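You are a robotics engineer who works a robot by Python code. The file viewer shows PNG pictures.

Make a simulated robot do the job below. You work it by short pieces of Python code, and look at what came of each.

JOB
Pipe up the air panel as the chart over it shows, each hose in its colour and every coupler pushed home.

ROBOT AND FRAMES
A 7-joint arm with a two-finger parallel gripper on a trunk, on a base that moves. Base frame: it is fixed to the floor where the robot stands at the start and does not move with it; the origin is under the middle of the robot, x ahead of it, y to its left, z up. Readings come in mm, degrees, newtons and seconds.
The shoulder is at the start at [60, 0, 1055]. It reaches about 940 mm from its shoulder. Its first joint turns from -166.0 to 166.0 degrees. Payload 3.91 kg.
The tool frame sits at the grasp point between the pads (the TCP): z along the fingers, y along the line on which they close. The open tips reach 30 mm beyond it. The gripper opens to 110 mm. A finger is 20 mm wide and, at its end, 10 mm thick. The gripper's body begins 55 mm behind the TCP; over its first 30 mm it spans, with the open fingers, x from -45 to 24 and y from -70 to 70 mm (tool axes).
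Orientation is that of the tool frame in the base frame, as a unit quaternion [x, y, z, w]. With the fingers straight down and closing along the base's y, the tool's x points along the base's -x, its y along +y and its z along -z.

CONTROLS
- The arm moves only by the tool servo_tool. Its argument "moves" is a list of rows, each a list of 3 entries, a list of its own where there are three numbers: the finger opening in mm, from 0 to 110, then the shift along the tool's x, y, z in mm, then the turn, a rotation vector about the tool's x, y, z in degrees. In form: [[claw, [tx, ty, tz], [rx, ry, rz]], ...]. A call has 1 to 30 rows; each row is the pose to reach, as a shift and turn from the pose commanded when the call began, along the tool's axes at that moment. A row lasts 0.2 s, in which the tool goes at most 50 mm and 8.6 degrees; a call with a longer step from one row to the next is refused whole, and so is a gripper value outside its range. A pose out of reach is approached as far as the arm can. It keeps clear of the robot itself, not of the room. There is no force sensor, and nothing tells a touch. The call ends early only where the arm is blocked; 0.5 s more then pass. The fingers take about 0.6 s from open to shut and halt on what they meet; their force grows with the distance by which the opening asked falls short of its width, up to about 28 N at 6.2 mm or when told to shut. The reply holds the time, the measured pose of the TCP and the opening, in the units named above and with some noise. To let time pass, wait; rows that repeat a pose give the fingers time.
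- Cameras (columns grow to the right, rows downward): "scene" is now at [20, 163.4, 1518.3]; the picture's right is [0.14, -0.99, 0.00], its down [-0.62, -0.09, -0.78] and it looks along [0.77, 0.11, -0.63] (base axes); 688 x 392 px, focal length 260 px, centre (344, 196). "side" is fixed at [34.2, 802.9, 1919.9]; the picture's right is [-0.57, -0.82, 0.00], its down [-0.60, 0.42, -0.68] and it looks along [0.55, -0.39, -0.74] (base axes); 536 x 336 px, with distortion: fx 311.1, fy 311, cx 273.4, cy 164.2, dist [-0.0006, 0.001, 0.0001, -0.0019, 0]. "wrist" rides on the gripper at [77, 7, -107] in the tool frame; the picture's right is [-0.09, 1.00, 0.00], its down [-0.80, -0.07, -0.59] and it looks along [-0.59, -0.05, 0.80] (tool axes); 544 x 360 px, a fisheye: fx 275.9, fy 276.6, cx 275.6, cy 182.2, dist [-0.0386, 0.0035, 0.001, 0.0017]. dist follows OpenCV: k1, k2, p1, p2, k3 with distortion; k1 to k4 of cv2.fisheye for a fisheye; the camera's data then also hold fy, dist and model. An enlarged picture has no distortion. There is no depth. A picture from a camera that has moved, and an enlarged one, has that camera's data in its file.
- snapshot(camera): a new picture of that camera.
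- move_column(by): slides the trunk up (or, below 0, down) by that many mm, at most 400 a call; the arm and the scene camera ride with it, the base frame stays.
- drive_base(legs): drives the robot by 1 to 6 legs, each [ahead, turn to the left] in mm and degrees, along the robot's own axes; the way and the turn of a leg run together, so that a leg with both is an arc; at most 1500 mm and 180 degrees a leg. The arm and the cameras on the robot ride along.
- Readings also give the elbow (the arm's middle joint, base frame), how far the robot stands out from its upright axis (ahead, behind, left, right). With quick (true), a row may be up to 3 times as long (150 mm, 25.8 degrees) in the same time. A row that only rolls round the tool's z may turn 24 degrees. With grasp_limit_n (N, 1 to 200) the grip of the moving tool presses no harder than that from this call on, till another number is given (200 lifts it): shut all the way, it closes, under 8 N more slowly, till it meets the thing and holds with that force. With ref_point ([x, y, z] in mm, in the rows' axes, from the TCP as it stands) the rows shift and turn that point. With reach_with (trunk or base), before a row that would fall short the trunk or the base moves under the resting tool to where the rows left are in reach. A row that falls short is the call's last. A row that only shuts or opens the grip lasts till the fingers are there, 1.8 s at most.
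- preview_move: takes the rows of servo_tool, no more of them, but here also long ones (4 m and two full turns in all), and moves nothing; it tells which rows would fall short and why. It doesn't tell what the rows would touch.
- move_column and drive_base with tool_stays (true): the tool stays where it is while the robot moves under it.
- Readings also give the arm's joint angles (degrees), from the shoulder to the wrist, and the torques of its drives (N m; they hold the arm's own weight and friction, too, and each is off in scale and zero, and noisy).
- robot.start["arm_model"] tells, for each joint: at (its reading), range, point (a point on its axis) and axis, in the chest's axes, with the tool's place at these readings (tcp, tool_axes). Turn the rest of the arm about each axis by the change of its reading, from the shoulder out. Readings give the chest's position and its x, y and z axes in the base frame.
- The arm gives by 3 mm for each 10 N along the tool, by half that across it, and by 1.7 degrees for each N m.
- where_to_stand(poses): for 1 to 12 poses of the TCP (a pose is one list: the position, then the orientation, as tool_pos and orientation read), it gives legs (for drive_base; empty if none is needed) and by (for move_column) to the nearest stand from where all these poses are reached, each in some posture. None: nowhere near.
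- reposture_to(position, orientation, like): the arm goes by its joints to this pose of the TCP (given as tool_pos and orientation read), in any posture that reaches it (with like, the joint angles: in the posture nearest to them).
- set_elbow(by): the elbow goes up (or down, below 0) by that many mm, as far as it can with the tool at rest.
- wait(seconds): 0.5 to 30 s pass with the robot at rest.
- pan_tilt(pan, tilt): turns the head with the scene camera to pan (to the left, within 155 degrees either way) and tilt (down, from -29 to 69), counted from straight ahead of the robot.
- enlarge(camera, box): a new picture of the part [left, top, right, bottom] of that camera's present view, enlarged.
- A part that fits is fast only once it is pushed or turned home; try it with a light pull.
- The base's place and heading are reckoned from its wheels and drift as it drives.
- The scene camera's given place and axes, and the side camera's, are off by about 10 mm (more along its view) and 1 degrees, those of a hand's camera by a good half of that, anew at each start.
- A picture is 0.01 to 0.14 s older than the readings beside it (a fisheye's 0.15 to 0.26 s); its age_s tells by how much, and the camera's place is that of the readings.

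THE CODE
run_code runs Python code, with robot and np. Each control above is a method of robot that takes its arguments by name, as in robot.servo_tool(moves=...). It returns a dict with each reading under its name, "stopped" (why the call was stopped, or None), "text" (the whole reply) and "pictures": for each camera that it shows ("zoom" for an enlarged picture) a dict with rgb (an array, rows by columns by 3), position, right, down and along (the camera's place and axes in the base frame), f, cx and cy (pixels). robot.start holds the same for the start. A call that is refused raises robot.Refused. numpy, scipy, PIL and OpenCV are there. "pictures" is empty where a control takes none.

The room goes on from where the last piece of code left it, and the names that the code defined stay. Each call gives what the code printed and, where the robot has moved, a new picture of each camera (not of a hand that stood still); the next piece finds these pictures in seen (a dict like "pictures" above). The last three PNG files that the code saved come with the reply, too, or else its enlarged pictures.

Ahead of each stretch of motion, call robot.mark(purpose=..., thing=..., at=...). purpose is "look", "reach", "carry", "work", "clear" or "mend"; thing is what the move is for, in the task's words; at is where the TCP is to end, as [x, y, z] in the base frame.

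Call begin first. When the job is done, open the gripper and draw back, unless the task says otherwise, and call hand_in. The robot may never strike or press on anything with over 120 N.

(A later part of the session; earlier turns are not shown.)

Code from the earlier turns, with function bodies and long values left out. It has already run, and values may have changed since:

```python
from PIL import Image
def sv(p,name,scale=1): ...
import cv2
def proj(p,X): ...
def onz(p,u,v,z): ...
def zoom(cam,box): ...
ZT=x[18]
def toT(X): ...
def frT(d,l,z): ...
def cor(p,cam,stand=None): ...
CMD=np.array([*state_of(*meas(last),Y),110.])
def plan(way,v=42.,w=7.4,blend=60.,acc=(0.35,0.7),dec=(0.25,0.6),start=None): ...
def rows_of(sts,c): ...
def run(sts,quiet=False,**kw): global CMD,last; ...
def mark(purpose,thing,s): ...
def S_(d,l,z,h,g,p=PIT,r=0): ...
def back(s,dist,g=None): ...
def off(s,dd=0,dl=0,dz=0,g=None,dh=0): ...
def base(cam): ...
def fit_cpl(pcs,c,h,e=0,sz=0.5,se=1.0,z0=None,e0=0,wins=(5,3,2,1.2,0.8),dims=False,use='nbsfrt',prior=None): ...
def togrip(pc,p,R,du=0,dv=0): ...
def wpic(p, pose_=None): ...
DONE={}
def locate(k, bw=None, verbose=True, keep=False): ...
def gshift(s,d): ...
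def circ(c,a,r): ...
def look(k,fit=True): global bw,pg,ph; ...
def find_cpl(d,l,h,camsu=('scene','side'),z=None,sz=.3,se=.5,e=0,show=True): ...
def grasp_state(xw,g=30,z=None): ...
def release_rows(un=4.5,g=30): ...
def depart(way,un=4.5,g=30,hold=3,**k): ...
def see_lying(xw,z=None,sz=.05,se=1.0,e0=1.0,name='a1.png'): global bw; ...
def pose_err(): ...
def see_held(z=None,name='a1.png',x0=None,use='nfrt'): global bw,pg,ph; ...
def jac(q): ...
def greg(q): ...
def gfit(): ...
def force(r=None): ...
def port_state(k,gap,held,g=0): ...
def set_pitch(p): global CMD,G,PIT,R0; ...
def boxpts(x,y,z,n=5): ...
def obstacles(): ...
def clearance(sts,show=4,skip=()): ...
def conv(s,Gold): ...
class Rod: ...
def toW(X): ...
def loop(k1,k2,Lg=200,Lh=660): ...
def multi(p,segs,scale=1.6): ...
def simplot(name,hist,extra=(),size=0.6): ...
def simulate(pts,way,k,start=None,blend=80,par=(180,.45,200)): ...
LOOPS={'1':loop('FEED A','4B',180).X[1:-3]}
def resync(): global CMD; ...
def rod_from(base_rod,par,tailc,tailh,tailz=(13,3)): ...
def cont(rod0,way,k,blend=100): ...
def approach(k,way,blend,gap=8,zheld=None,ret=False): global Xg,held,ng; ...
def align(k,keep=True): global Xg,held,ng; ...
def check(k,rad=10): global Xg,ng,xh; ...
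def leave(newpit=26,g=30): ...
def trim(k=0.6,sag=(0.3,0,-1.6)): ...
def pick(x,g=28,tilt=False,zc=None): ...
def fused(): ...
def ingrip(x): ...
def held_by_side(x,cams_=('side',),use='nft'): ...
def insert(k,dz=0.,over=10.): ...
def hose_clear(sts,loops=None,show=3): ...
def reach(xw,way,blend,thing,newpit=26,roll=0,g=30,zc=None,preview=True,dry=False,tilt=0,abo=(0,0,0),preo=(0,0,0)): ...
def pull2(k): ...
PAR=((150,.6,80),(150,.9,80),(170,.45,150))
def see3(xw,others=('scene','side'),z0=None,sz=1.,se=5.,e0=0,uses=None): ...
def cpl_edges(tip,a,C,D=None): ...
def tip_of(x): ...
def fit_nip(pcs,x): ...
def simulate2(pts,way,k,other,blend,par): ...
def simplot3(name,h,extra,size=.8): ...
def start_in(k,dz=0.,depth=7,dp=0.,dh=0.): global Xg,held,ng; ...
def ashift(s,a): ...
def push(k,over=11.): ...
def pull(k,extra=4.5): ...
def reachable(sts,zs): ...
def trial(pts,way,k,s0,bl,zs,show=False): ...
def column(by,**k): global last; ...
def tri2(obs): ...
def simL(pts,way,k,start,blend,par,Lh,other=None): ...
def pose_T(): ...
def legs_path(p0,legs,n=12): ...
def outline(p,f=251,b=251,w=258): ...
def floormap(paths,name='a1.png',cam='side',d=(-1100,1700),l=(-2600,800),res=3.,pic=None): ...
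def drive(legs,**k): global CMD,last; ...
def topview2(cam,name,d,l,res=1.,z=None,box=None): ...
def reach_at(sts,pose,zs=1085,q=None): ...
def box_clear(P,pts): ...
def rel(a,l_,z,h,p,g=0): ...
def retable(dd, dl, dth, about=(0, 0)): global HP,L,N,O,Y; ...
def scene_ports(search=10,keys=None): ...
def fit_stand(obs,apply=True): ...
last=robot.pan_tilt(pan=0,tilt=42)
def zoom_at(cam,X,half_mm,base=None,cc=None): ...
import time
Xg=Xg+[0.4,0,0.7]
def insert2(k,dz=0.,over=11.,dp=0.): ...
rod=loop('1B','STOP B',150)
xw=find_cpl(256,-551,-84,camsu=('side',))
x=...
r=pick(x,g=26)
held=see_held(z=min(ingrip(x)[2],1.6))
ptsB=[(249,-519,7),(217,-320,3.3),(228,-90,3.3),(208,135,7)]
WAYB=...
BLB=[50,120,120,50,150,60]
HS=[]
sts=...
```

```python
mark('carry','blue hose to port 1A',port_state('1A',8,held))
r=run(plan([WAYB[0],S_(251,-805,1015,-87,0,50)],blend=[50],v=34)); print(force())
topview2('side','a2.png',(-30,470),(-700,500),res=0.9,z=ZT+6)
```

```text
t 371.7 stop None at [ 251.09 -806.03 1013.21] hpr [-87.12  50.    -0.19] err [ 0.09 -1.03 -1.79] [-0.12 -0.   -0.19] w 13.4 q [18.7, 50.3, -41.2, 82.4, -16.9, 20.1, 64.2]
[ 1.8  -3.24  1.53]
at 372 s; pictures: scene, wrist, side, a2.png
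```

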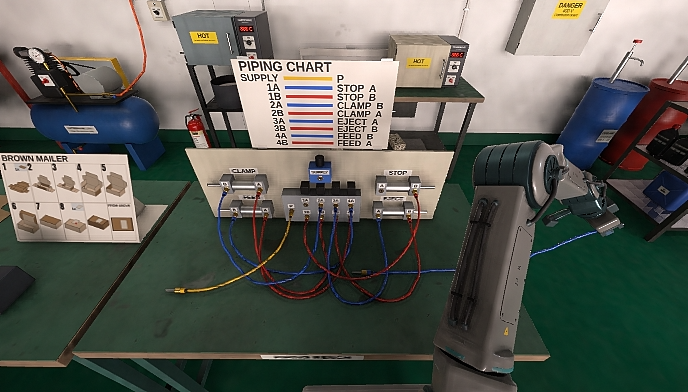

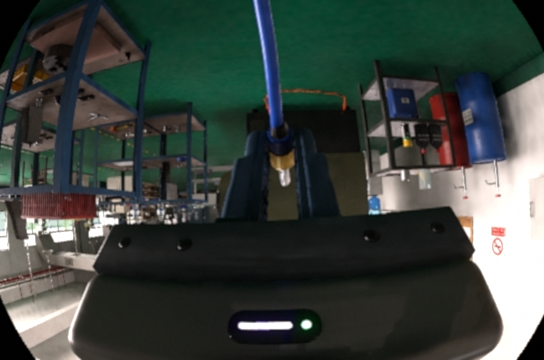

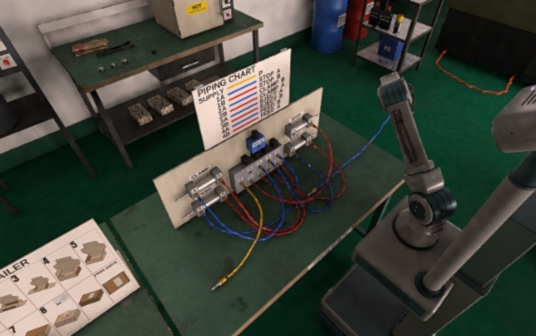

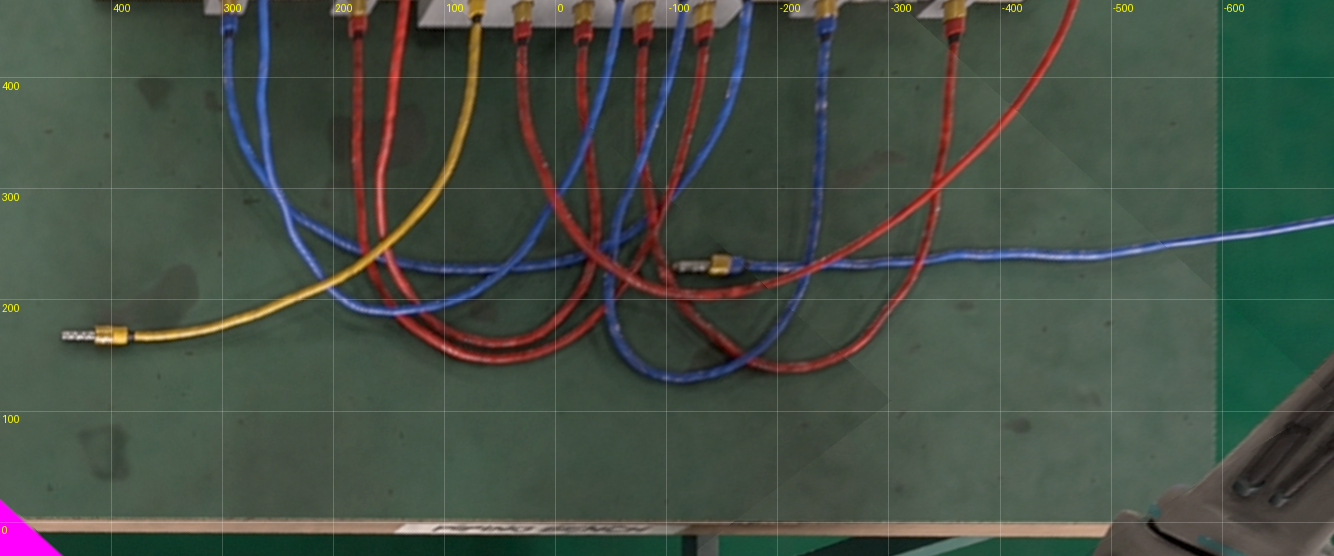

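```python
way=[S_(248,-850,1130,-86,0,61),S_(235,-780,1410,-78,0,75),S_(215,-590,1580,-52,0,76)]
sts=plan(way,blend=[70,120]); t=robot.preview_move(moves=rows_of(list(sts),CMD))['text']; print(t[:200],len(sts))
if 'every row' in t:
    r=run(list(sts)+[sts[-1]]*2); sv(zoom_at('side',frT(220,-450,860),220),'a1.png',1.5)
```

```text
every row is in reach 18
t 375.9 stop None at [ 214.42 -589.84 1578.75] hpr [-52.1   76.04  -0.07] err [-0.58  0.16 -1.25] [-0.1   0.04 -0.07] w 13.4 q [-12.8, -4.4, -44.0, 71.3, -34.4, 41.1, 29.5]
at 376 s; pictures: scene, wrist, side, a1.png
```

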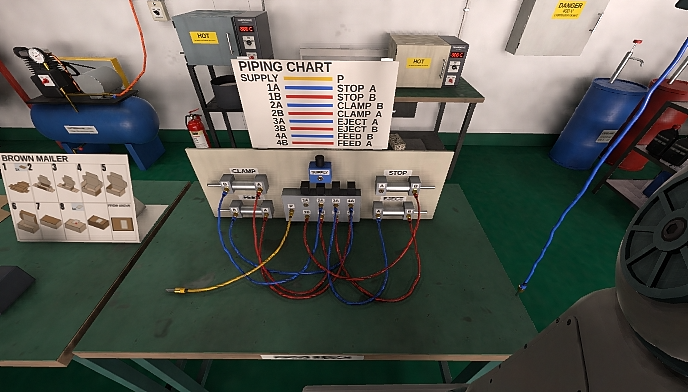

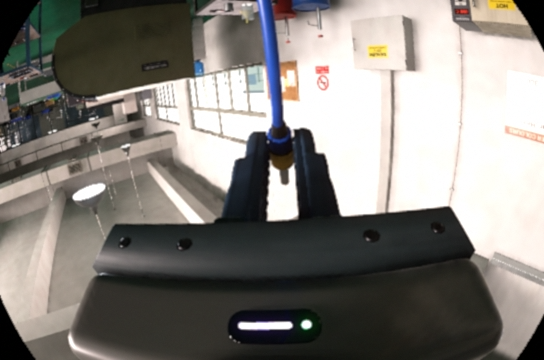

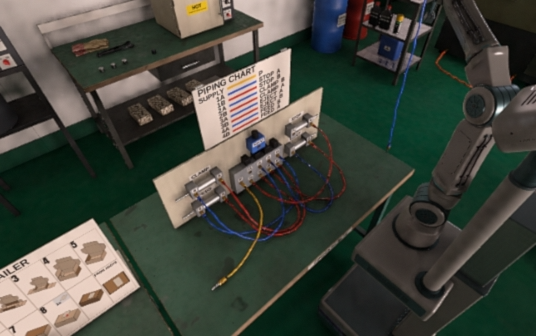

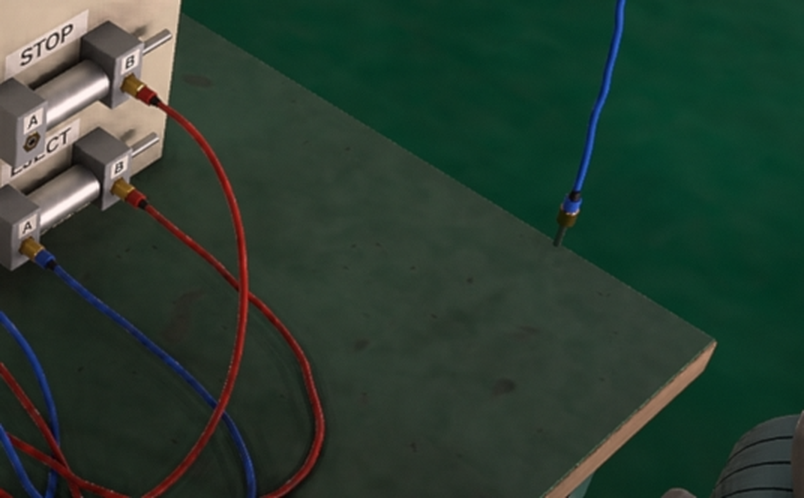

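```python
ims=[]
for i in range(6):
    p=zoom('side',[355,125,415,175]); ims.append(np.array(Image.fromarray(p['rgb']).resize((268,166)))); time.sleep(.3)
Image.fromarray(np.vstack([np.hstack(ims[:3]),np.hstack(ims[3:])])).save('a1.png')
```

```text
at 382 s; pictures: a1.png
```

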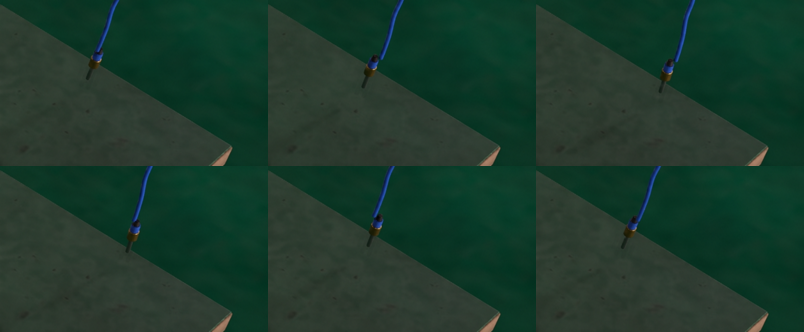

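```python
way=[S_(228,-515,1572,-40,0,70),S_(292,-210,1270,-3,0,45),S_(345,42,1030,0,0,28)]; bl=[40,150,60]
pre=port_state('1A',8,held); sts=plan(way+[off(pre,-25,0,4),pre],blend=bl+[20]); hose_clear(sts)
t=robot.preview_move(moves=rows_of(list(sts[::2]),CMD))['text']; print(t[:200],len(sts))
if 'every row' in t: approach('1A',way,bl)
```

```text
hoses [((27.2, 23), ('finger', '5')), ((48.0, 24), ('finger', '7')), ((57.1, 24), ('finger', '2'))]
every row is in reach 25
clear [((28.0, 23), ('finger', 'cpl2A')), ((35.5, 23), ('finger', 'cplP')), ((41.7, 23), ('finger', 'manifold'))] of 24
t 391.9 stop None at [385.65  52.85 925.67] hpr [-0.3  26.37 -0.04] err [ 0.4   0.27 -0.54] [-0.02  0.37 -0.04] w 13.5 q [-37.0, 39.8, -10.8, 96.0, -16.7, 22.8, 45.0]
held [ 2.66 -0.13  0.87 -0.13  1.43] 0.94 tip [37.95 -0.21  1.76]
ports [] corr [0. 0. 0. 0. 0. 0.] port in grip [45.75  0.11  1.37] axis h,e [-0.01 -0.42]
port - tip [ 7.8   0.33 -0.39] perr [ 0.96  0.17 -1.11]
at 392 s; pictures: scene, wrist, side, a1.png
```

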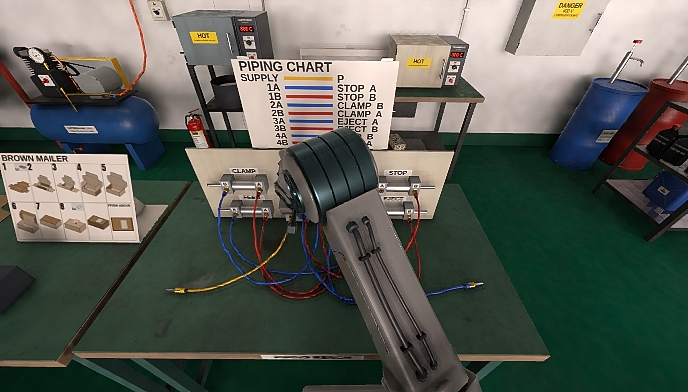

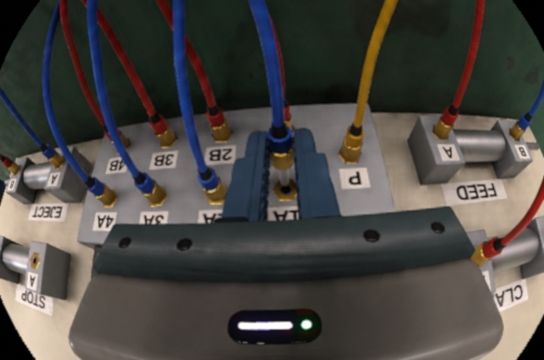

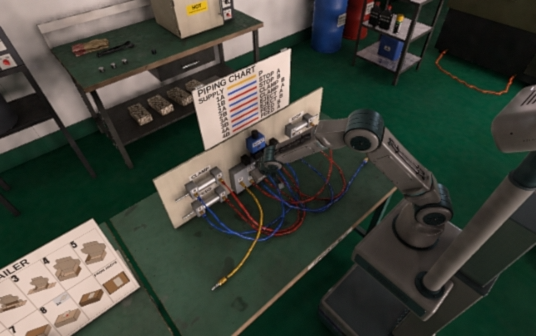

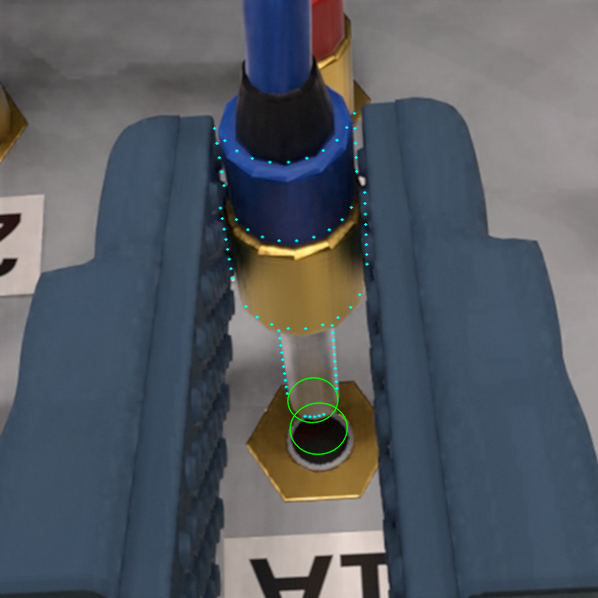

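```python
Xg=Xg+[0.6,0.25,1.05]
gap=insert2('1A',over=11)
if -3.5<gap<1.5: pull2('1A')
```

```text
t 394.7 stop None at [423.48  52.7  925.27] hpr [-0.47 24.7  -0.19] err [-9.96 -0.22 -1.6 ] [-0.18 -1.3  -0.19] w 13.5 q [-31.5, 44.3, -6.8, 85.7, -14.5, 29.1, 39.9]
held [1.68 0.06 0.88 0.45 3.07] 0.93 tip [36.93  0.34  2.77]
ports [] corr [0. 0. 0. 0. 0. 0.] port in grip [ 7.08 -0.04  1.15] axis h,e [0.16 1.16]
perr [-8.58 -0.23 -1.07] F [-19.53  -4.     3.55]
port x - collar front -0.6077031662638728
t 395.8 stop None at [424.59  53.89 925.87] hpr [-0.36 26.38  0.21] err [ 4.73  0.9  -1.  ] [-0.08  0.38  0.21] w 13.5 q [-32.9, 43.5, -8.2, 87.9, -15.2, 26.4, 41.3]
held [ 1.87 -0.01  0.88  0.31  3.32] 0.97 tip [37.11  0.18  2.92]
ports [] corr [0. 0. 0. 0. 0. 0.] port in grip [ 7.55 -0.5   1.5 ] axis h,e [ 0.1  -0.37]
perr [ 4.56  0.16 -1.62] F [8.41 1.27 1.94]
moved out 0.47560223885150776
at 396 s; pictures: scene, wrist, side, a1.png
```

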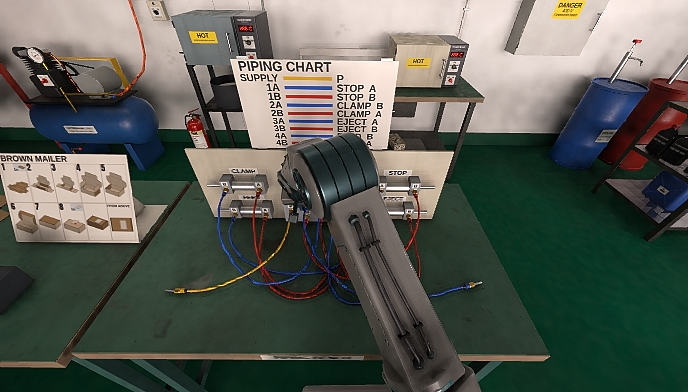

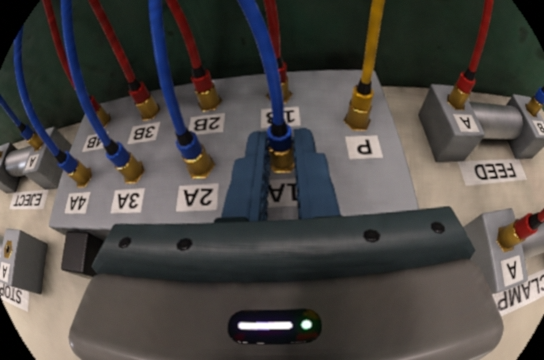

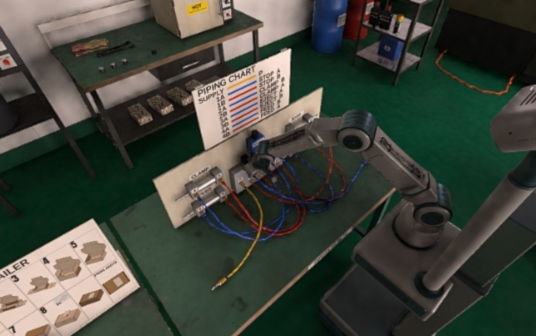

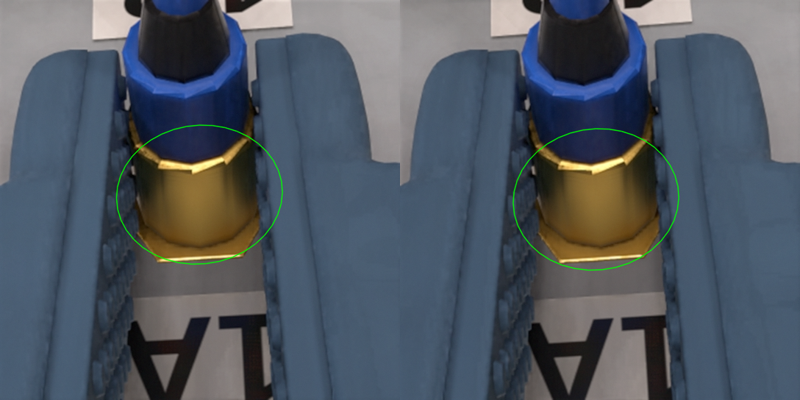

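```python
DONE['1A']=1
b=base('scene'); u=toT(onz(cor(b,'scene'),470,285.5,ZT+7)); print(u)
xw=find_cpl(u[0],u[1],-75,camsu=('scene',))
topview2('side','a2.png',(-30,470),(-700,500),res=0.9,z=ZT+6)
```

```text
[ 186.33 -462.82  825.35]
coupler [ 188.02 -468.23  825.68] h -76.9 e 0.5 q 0.85
at 396 s; pictures: a1.png, a2.png
```

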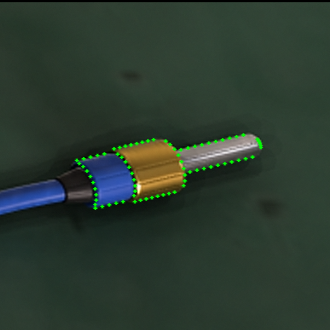

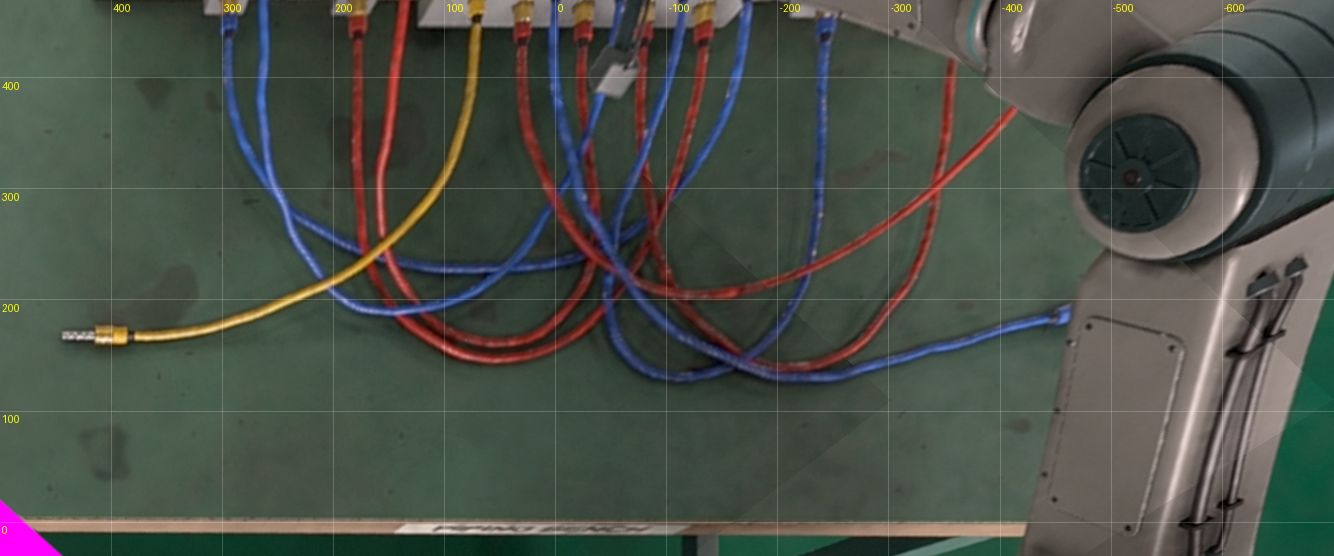

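```python
r=reach(xw,lambda a:[back(a,40),S_(230,-300,1090,-40,30)],[30,120],'free end of the blue hose for STOP A',abo=(0,-15,10),dry=True)
set_pitch(26)
```

```text
clear [((56.6, 0), ('finger', 'supply')), ((60.8, 0), ('bulge', 'supply')), ((63.6, 0), ('finger', 'coils')), ((79.7, 0), ('body', 'supply'))] of 18
hoses [((23.4, 0), ('finger', '5')), ((59.8, 0), ('finger', '7')), ((60.6, 20), ('cam', '4'))]
every row is in reach
at 396 s; pictures: scene, wrist, side
```

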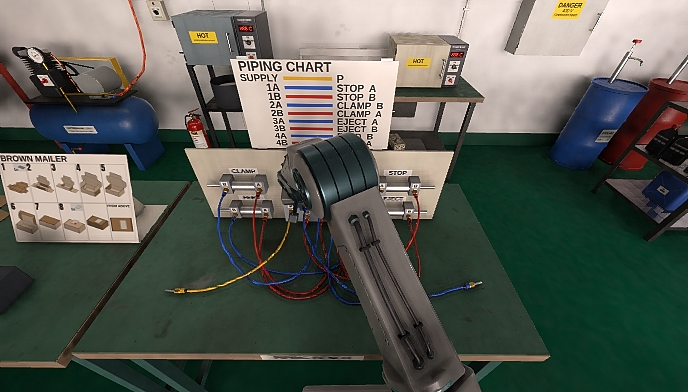

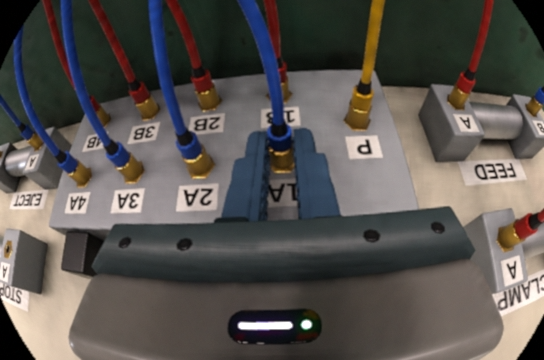

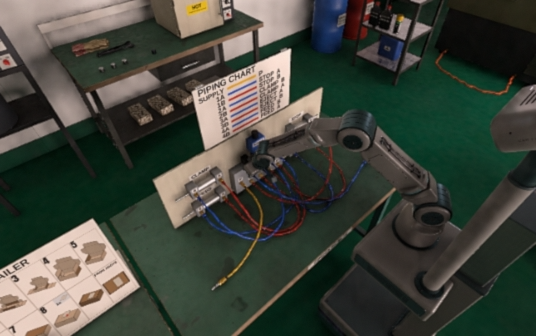

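```python
r=reach(xw,lambda a:[back(a,40),S_(230,-300,1090,-40,30)],[30,120],'free end of the blue hose for STOP A',abo=(0,-15,10))
if r: x,x2=see3(xw,others=(),se=2); print(last['joint angles'],pose_err()); print(robot.preview_move(moves=rows_of([grasp_state(x,26)],CMD))['text'][:200])
```

```text
clear [((56.6, 0), ('finger', 'supply')), ((60.8, 0), ('bulge', 'supply')), ((63.6, 0), ('finger', 'coils')), ((79.7, 0), ('body', 'supply'))] of 18
hoses [((23.4, 0), ('finger', '5')), ((59.8, 0), ('finger', '7')), ((60.6, 20), ('cam', '4'))]
every row is in reach
t 400.9 stop None at [ 181.65 -448.2   860.01] hpr [-76.93  25.87   0.12] err [-1.71 -0.05 -3.74] [-0.02 -0.13  0.12] w 29.5 q [-10.0, 36.7, -35.6, 130.8, -23.0, 4.7, 82.8]
trim [-2.37 -0.54 -1.63  0.03 -0.07  0.08]
wrist [ 187.36 -467.66  827.  ] -76.8 0.9 0.94
[-10.0, 36.7, -35.6, 130.8, -23.0, 4.7, 82.8] [-1.12 -0.32 -2.91]
every row is in reach
at 401 s; pictures: scene, wrist, side, a1.png
```

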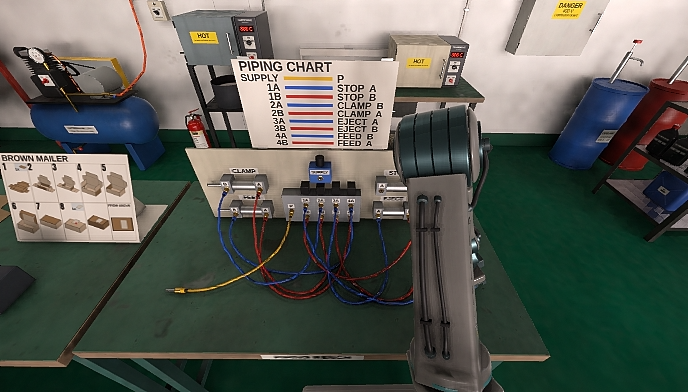

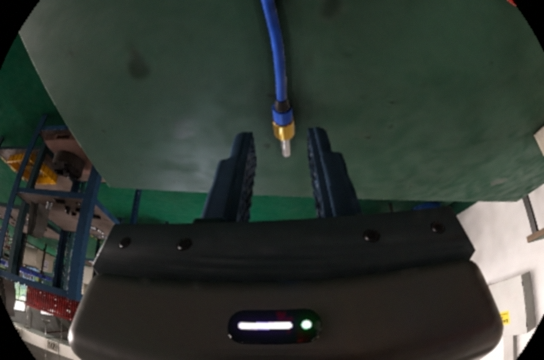

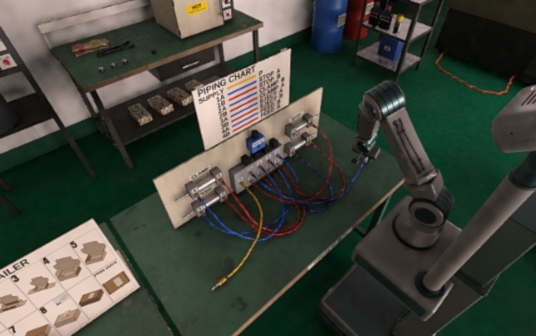

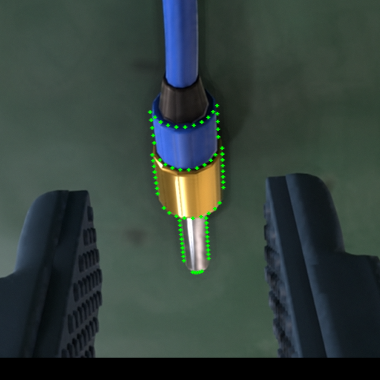

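```python
r=pick(x,g=26,zc=827.3); held=see_held(z=min(ingrip(x)[2],1.6)); print(ingrip(x))
pts=[(180,-438,7),(150,-320,3.3),(129,-220,3.3),(165,-110,12),(230,-20,35),(310,35,80),(395,52,107)]
WAY=[S_(186,-462,900,-73,0,24),S_(190,-330,1140,-45,0,24),S_(335,-212,1100,-5,0,26)]; BL=[40,90,60]
h,sts=simL(pts,WAY,'STOP A',CMD,BL+[20],PAR[0],660,other='1A')
L7=LOOPS['7']
for X,s in zip(h,sts):
    D=np.linalg.norm(X[:,None,:2]-L7[None,:,:2],axis=2); out=[]
    for i in range(2,len(X)-4):
        j=D[i].argmin()
        if D[i,j]<14: out.append((int(X[i,1]),int(X[i,2]-L7[j,2])))
    print(toT(s[:3]).round(0),out)
hose_clear(sts); clearance(sts[:-2],3); print(robot.preview_move(moves=rows_of(list(sts),CMD))['text'][:200])
simplot('a2.png',[h],extra=list(LOOPS.values()))
```

```text
t 403.1 stop None at [ 189.07 -463.19  826.21] hpr [-76.96  25.84  -0.03] err [1.65 2.2  0.61] [-0.14 -0.16 -0.03] w 13.4 q [-6.4, 43.1, -33.5, 128.0, -21.9, 0.8, 82.6]
held [ 4.09 -0.08  0.72 -0.25  1.32] 1.0 tip [39.38 -0.23  1.53]
[ 3.72 -1.37  0.72]
20 tail (array([418.,  53., 108.]), 0)
[ 187. -465.  840.] [(31, 44), (38, 48), (44, 51), (48, 53), (51, 55)]
[ 187. -463.  868.] [(11, 30), (30, 44), (38, 48), (43, 51), (48, 53), (51, 55)]
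[ 186. -455.  908.] [(-1, 23), (10, 28), (21, 32), (30, 43), (37, 47), (43, 50), (48, 53), (51, 54)]
[ 187. -437.  946.] [(-1, 21), (10, 25), (21, 30), (30, 41), (37, 46), (43, 49), (48, 52), (51, 54)]
[ 187. -417.  982.] [(-15, 13), (-1, 18), (10, 23), (21, 28), (30, 39), (37, 44), (43, 48), (48, 52), (51, 54)]
[ 188. -397. 1018.] [(-35, 8), (-19, 12), (-5, 16), (7, 21), (18, 26), (28, 38), (36, 43), (42, 47), (47, 51), (50, 54)]
[ 189. -377. 1055.] [(-19, 21), (-5, 24), (7, 27), (18, 31), (28, 41), (36, 45), (42, 49), (47, 52), (50, 54)]
[ 192. -355. 1090.] [(7, 33), (18, 42), (28, 45), (36, 48), (42, 50), (47, 53), (50, 54)]
[ 206. -328. 1115.] [(19, 45), (29, 47), (36, 49), (43, 51), (47, 53), (50, 55)]
[ 226. -304. 1124.] [(21, 44), (30, 46), (37, 49), (43, 51), (48, 53), (51, 55)]
[ 250. -281. 1123.] [(31, 44), (38, 47), (44, 50), (48, 52), (51, 54)]
[ 276. -260. 1116.] [(-240, 242), (-233, 244), (32, 41), (39, 45), (45, 49), (48, 52), (51, 54)]
[ 303. -238. 1108.] [(-216, 222), (-211, 217), (15, 24), (25, 27), (34, 32), (40, 43), (45, 47), (49, 51), (51, 54)]
[ 330. -218. 1087.] [(-202, 179), (-198, 161), (18, 16), (28, 22), (36, 28), (42, 40), (46, 46), (49, 50), (51, 54)]
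[ 347. -207. 1052.] [(-205, 133), (-202, 114), (29, 23), (37, 29), (43, 41), (47, 46), (50, 51), (51, 54)]
[ 358. -204. 1012.] [(-216, 94), (43, 44), (47, 48), (50, 52), (51, 54)]
[ 375. -202.  996.] [(-216, 65), (43, 45), (47, 49), (50, 52), (51, 54)]
[ 385. -202.  994.] [(-214, 63), (-210, 57), (44, 45), (47, 49), (50, 52), (51, 54)]
[ 405. -202.  994.] [(-197, 41), (-187, 34), (45, 45), (48, 49), (50, 52), (52, 54)]
[ 424. -203.  994.] [(-181, 35), (-168, 28), (-152, 16), (50, 49), (51, 52), (52, 54)]
hoses [((73.3, 0), ('cam', '4')), ((76.8, 19), ('body', '7')), ((78.8, 0), ('cam', '7'))]
clear [((40.2, 17), ('finger', 'blkSTOP A')), ((44.7, 17), ('finger', 'barrelSTOP B')), ((72.6, 17), ('bulge', 'blkSTOP A'))] of 18
every row is in reach
at 403 s; pictures: scene, wrist, side, a1.png, a2.png
```

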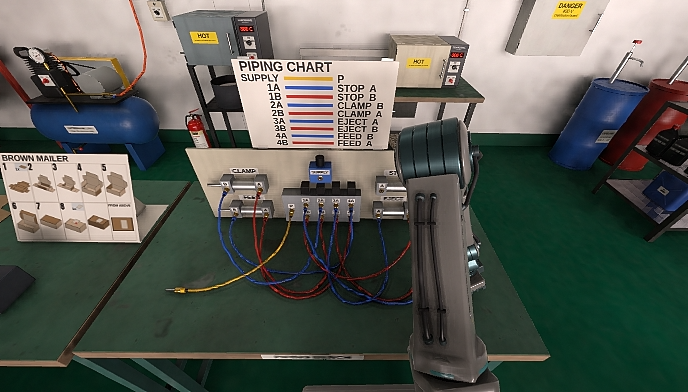

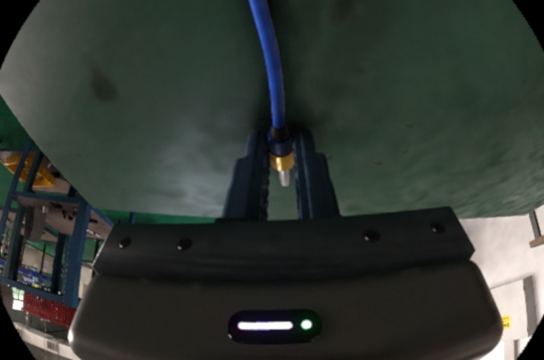

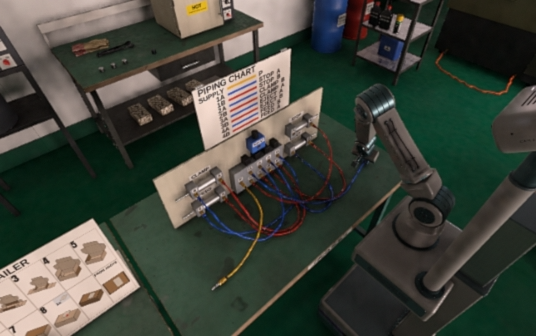

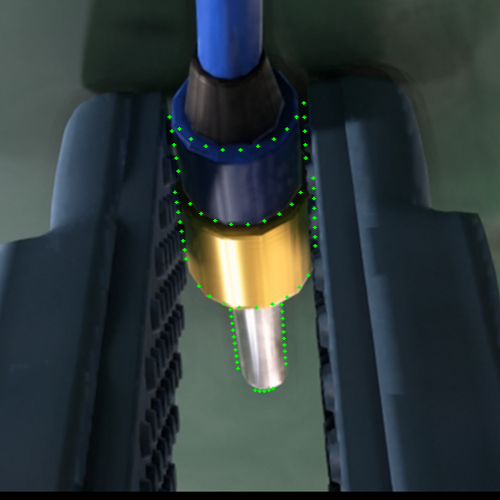

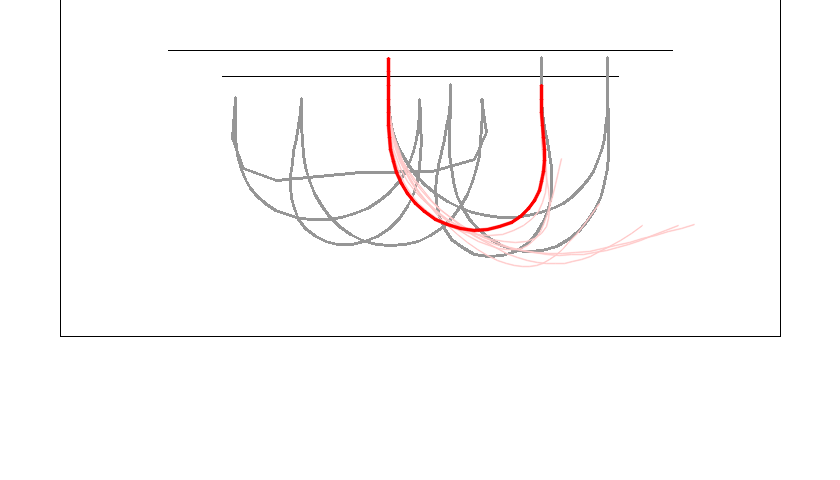

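```python
mark('carry','blue hose to port STOP A',port_state('STOP A',8,held)); approach('STOP A',WAY,BL)
```

```text
clear [((42.9, 16), ('finger', 'blkSTOP A')), ((47.4, 16), ('finger', 'barrelSTOP B')), ((73.9, 16), ('bulge', 'blkSTOP A'))] of 17
t 407.4 stop None at [ 384.45 -202.92  993.22] hpr [-0.38 25.89 -0.36] err [ 1.76 -0.47 -0.04] [-0.09 -0.11 -0.36] w 13.4 q [-8.9, 24.8, -9.5, 108.9, 8.0, 20.9, -4.7]
held [ 3.79 -0.06  0.72 -0.12  1.39] 0.99 tip [39.08 -0.14  1.57]
ports [] corr [0. 0. 0. 0. 0. 0.] port in grip [45.95  0.91  0.92] axis h,e [0.05 0.1 ]
port - tip [ 6.87  1.04 -0.66] perr [ 2.08 -0.73 -0.31]
at 407 s; pictures: scene, wrist, side, a1.png
```

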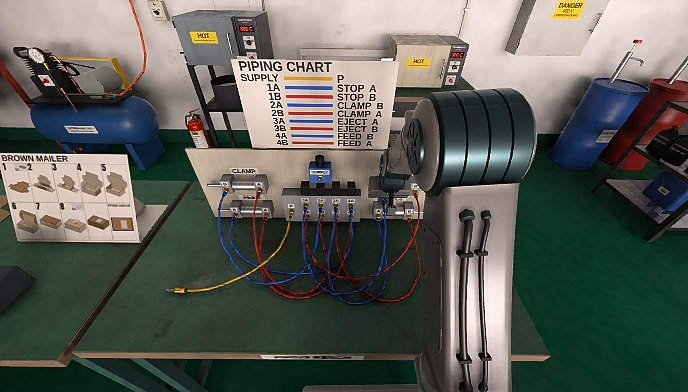

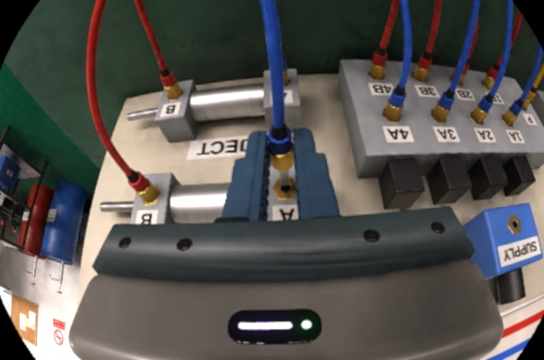

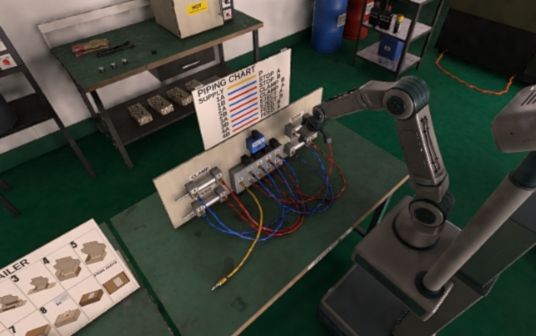

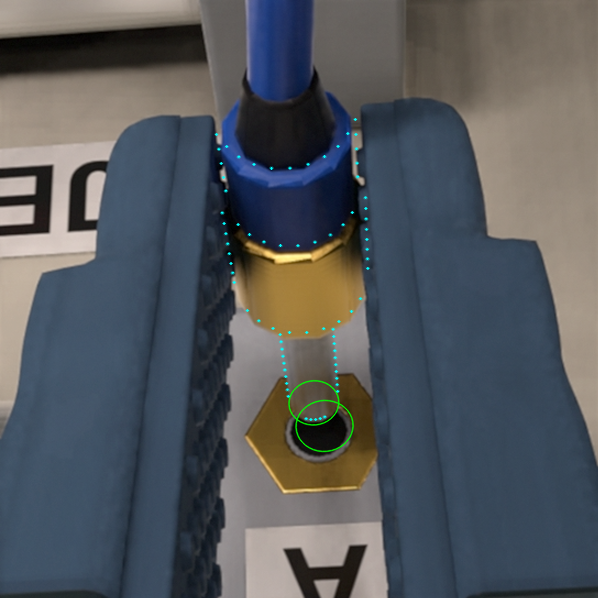

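```python
Xg=Xg+[0.2,-0.85,0.55]
gap=insert2('STOP A',over=11)
if -4<gap<1.5: pull2('STOP A')
```

```text
t 409.9 stop None at [ 421.39 -202.7   992.21] hpr [-0.24 24.48 -0.23] err [-8.15 -0.21 -0.94] [ 0.05 -1.52 -0.23] w 13.4 q [-8.1, 30.1, -9.2, 99.4, 8.1, 26.5, -4.5]
held [ 2.82 -0.08  0.72  0.06  3.28] 0.91 tip [38.07 -0.04  2.74]
ports [] corr [0. 0. 0. 0. 0. 0.] port in grip [ 8.9  -0.3   0.89] axis h,e [0.03 1.41]
perr [-7.79  0.18 -0.04] F [-23.09  -0.94   4.48]
port x - collar front 0.07920310836817457
t 411.0 stop None at [ 421.97 -201.94  992.89] hpr [-0.36 26.12 -0.25] err [ 5.22  0.49 -0.26] [-0.07  0.12 -0.25] w 13.4 q [-8.2, 29.0, -9.1, 101.6, 8.1, 23.7, -4.6]
held [3.19 0.01 0.72 0.32 3.51] 0.93 tip [38.43  0.2   2.88]
ports [] corr [0. 0. 0. 0. 0. 0.] port in grip [ 8.65 -0.61  0.36] axis h,e [ 0.06 -0.14]
perr [5.28 0.43 0.25] F [ 8.83 -0.44  2.2 ]
moved out -0.25880766852125703
at 411 s; pictures: scene, wrist, side, a1.png
```

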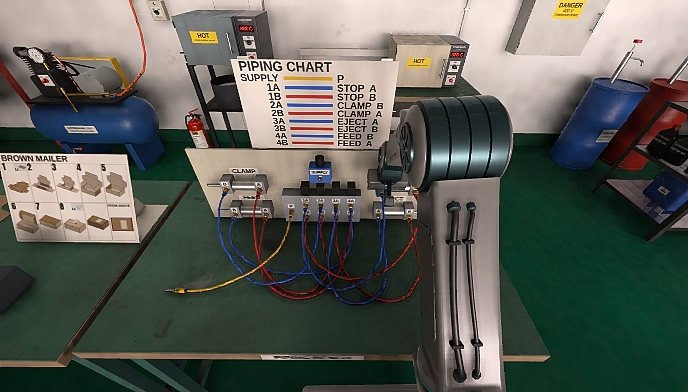

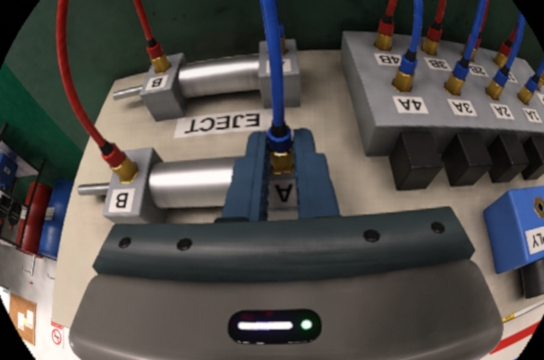

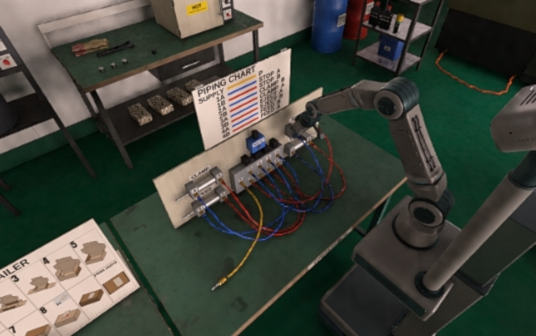

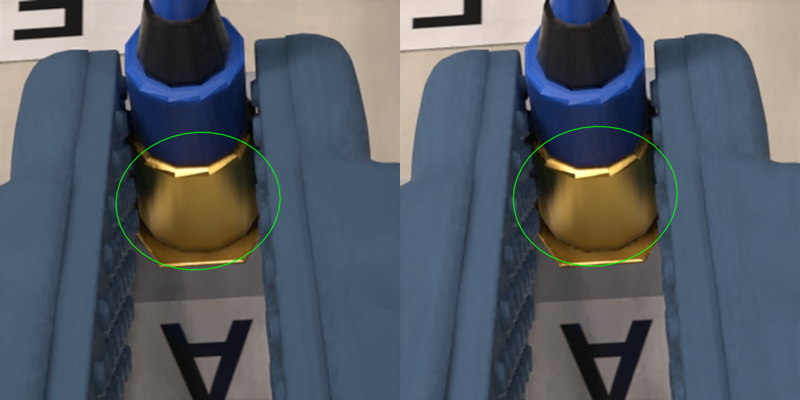

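```python
DONE['STOP A']=1
rod=loop('1A','STOP A',150); LOOPS['8']=rod.X.copy()
xw=find_cpl(168,402,90,camsu=('scene','side'))
r=reach(xw,lambda a:[S_(260,60,1120,35,30)],[150],'free end of the yellow hose for SUPPLY',abo=(0,15,10),dry=True)
```

```text
coupler [167.29 402.76 825.63] h 89.1 e -0.0 q 0.81
clear [((70.2, 0), ('finger', 'blkSTOP A')), ((72.0, 0), ('finger', 'cplSTOP A')), ((86.8, 0), ('finger', 'barrelSTOP B')), ((94.4, 1), ('finger', 'supply'))] of 19
hoses [((3.6, 0), ('finger', '8')), ((37.2, 21), ('body', '5')), ((42.8, 21), ('cam', '5'))]
every row is in reach
at 411 s; pictures: scene, wrist, side, a1.png
```

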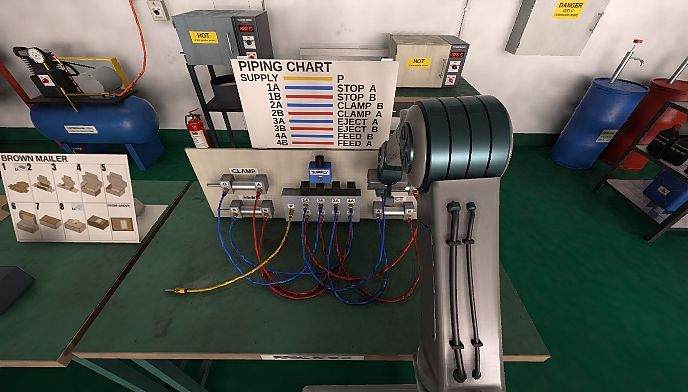

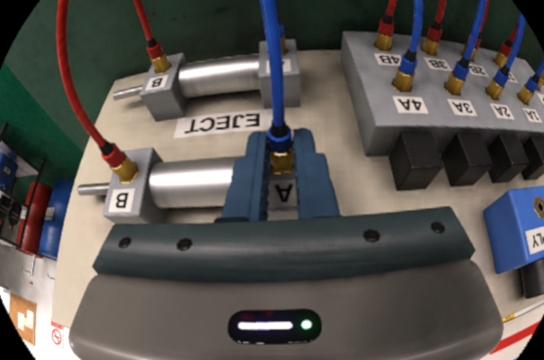

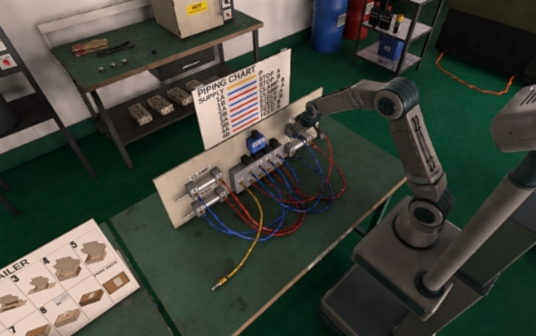

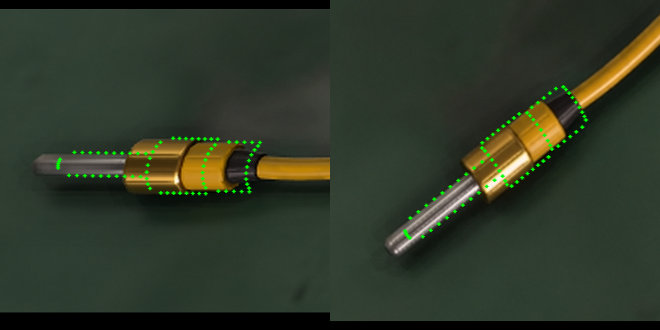

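```python
xw=find_cpl(167.5,411,89,camsu=('scene','side'))
r=reach(xw,lambda a:[S_(260,60,1120,35,30)],[150],'free end of the yellow hose for SUPPLY',abo=(0,15,10))
if r: x,x2=see3(xw,others=(),se=2); print(last['joint angles'],pose_err()); print(robot.preview_move(moves=rows_of([grasp_state(x,26)],CMD))['text'][:200])
```

```text
coupler [167.3  409.49 825.67] h 89.3 e 0.2 q 0.79
clear [((70.9, 0), ('finger', 'blkSTOP A')), ((72.8, 0), ('finger', 'cplSTOP A')), ((87.7, 0), ('finger', 'barrelSTOP B')), ((94.6, 1), ('finger', 'supply'))] of 19
hoses [((3.7, 0), ('finger', '8')), ((42.2, 21), ('body', '5')), ((43.2, 21), ('cam', '5'))]
every row is in reach
t 416.3 stop None at [169.45 388.75 862.35] hpr [89.04 25.99  0.08] err [ 2.39 -0.13 -1.4 ] [-0.28 -0.01  0.08] w 30.5 q [-40.3, 56.2, 22.1, 77.7, -5.0, 27.2, -34.7]
trim [ 2.26  0.23  0.45 -0.32  0.02  0.01]
wrist [167.66 408.68 827.  ] 90.0 0.1 0.86
[-40.3, 56.2, 22.1, 77.7, -5.0, 27.2, -34.7] [ 1.66  0.14 -1.24]
every row is in reach
at 416 s; pictures: scene, wrist, side, a1.png
```

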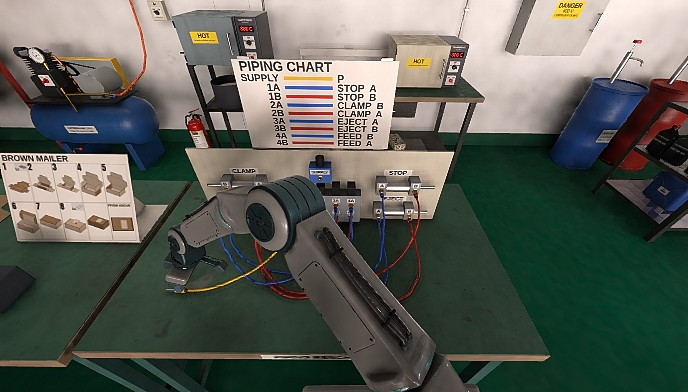

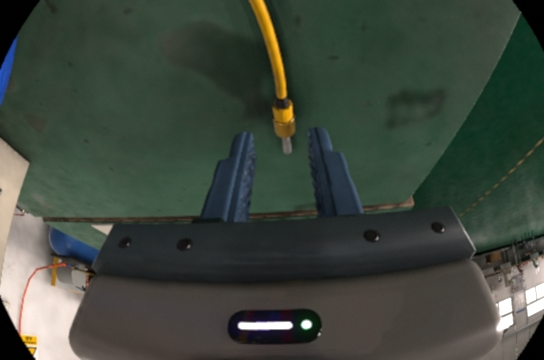

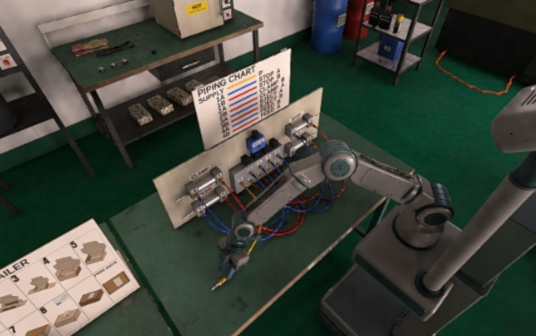

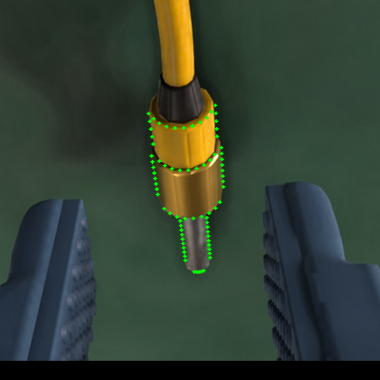

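```python
r=pick(x,g=26); held=see_held(z=min(ingrip(x)[2],1.6)); print(ingrip(x))
ps_=[cor(zoom_at(c_,frT(450,-2,1080),75),c_) for c_ in ('scene','side')]
def drawbox(p,b):
    im=np.ascontiguousarray(np.array(Image.fromarray(p['rgb']).resize((p['rgb'].shape[1]*2,p['rgb'].shape[0]*2),Image.LANCZOS)))
    C=np.array([[frT(d_,l_,z_) for z_ in b[2]] for d_ in b[0] for l_ in b[1]]).reshape(2,2,2,3)
    for ax in range(3):
        A_=np.take(C,0,ax).reshape(-1,3); B_=np.take(C,1,ax).reshape(-1,3)
        for a_,b_ in zip(proj(p,A_)*2,proj(p,B_)*2): cv2.line(im,tuple(map(int,a_)),tuple(map(int,b_)),(0,255,0),1,cv2.LINE_AA)
    return im
for i,p in enumerate(ps_): Image.fromarray(drawbox(p,obstacles()['supply'])).save('a%d.png'%(i+2))
hm=port_state('SUPPLY',-29.5,held); hm2=hm.copy(); hm2[4]-=1.5; hm2[6]=30; clearance([hm,hm2],6)
```

```text
t 418.6 stop None at [168.98 406.4  826.15] hpr [89.86 25.99  0.06] err [ 2.15 -0.06  0.85] [-0.18 -0.01  0.06] w 13.6 q [-42.2, 61.8, 21.6, 72.7, -5.8, 26.7, -35.2]
held [ 3.68 -0.02  0.95  0.3   0.11] 0.98 tip [38.98  0.17  1.02]
[2.09 1.66 0.95]
clear [((4.6, 1), ('finger', 'supply')), ((18.8, 1), ('bulge', 'supply')), ((27.6, 1), ('body', 'supply')), ((45.1, 1), ('bulge', 'chart')), ((48.6, 1), ('finger', 'panel')), ((49.0, 0), ('finger', 'coils'))] of 2
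at 419 s; pictures: scene, wrist, side, a1.png, a2.png, a3.png
```

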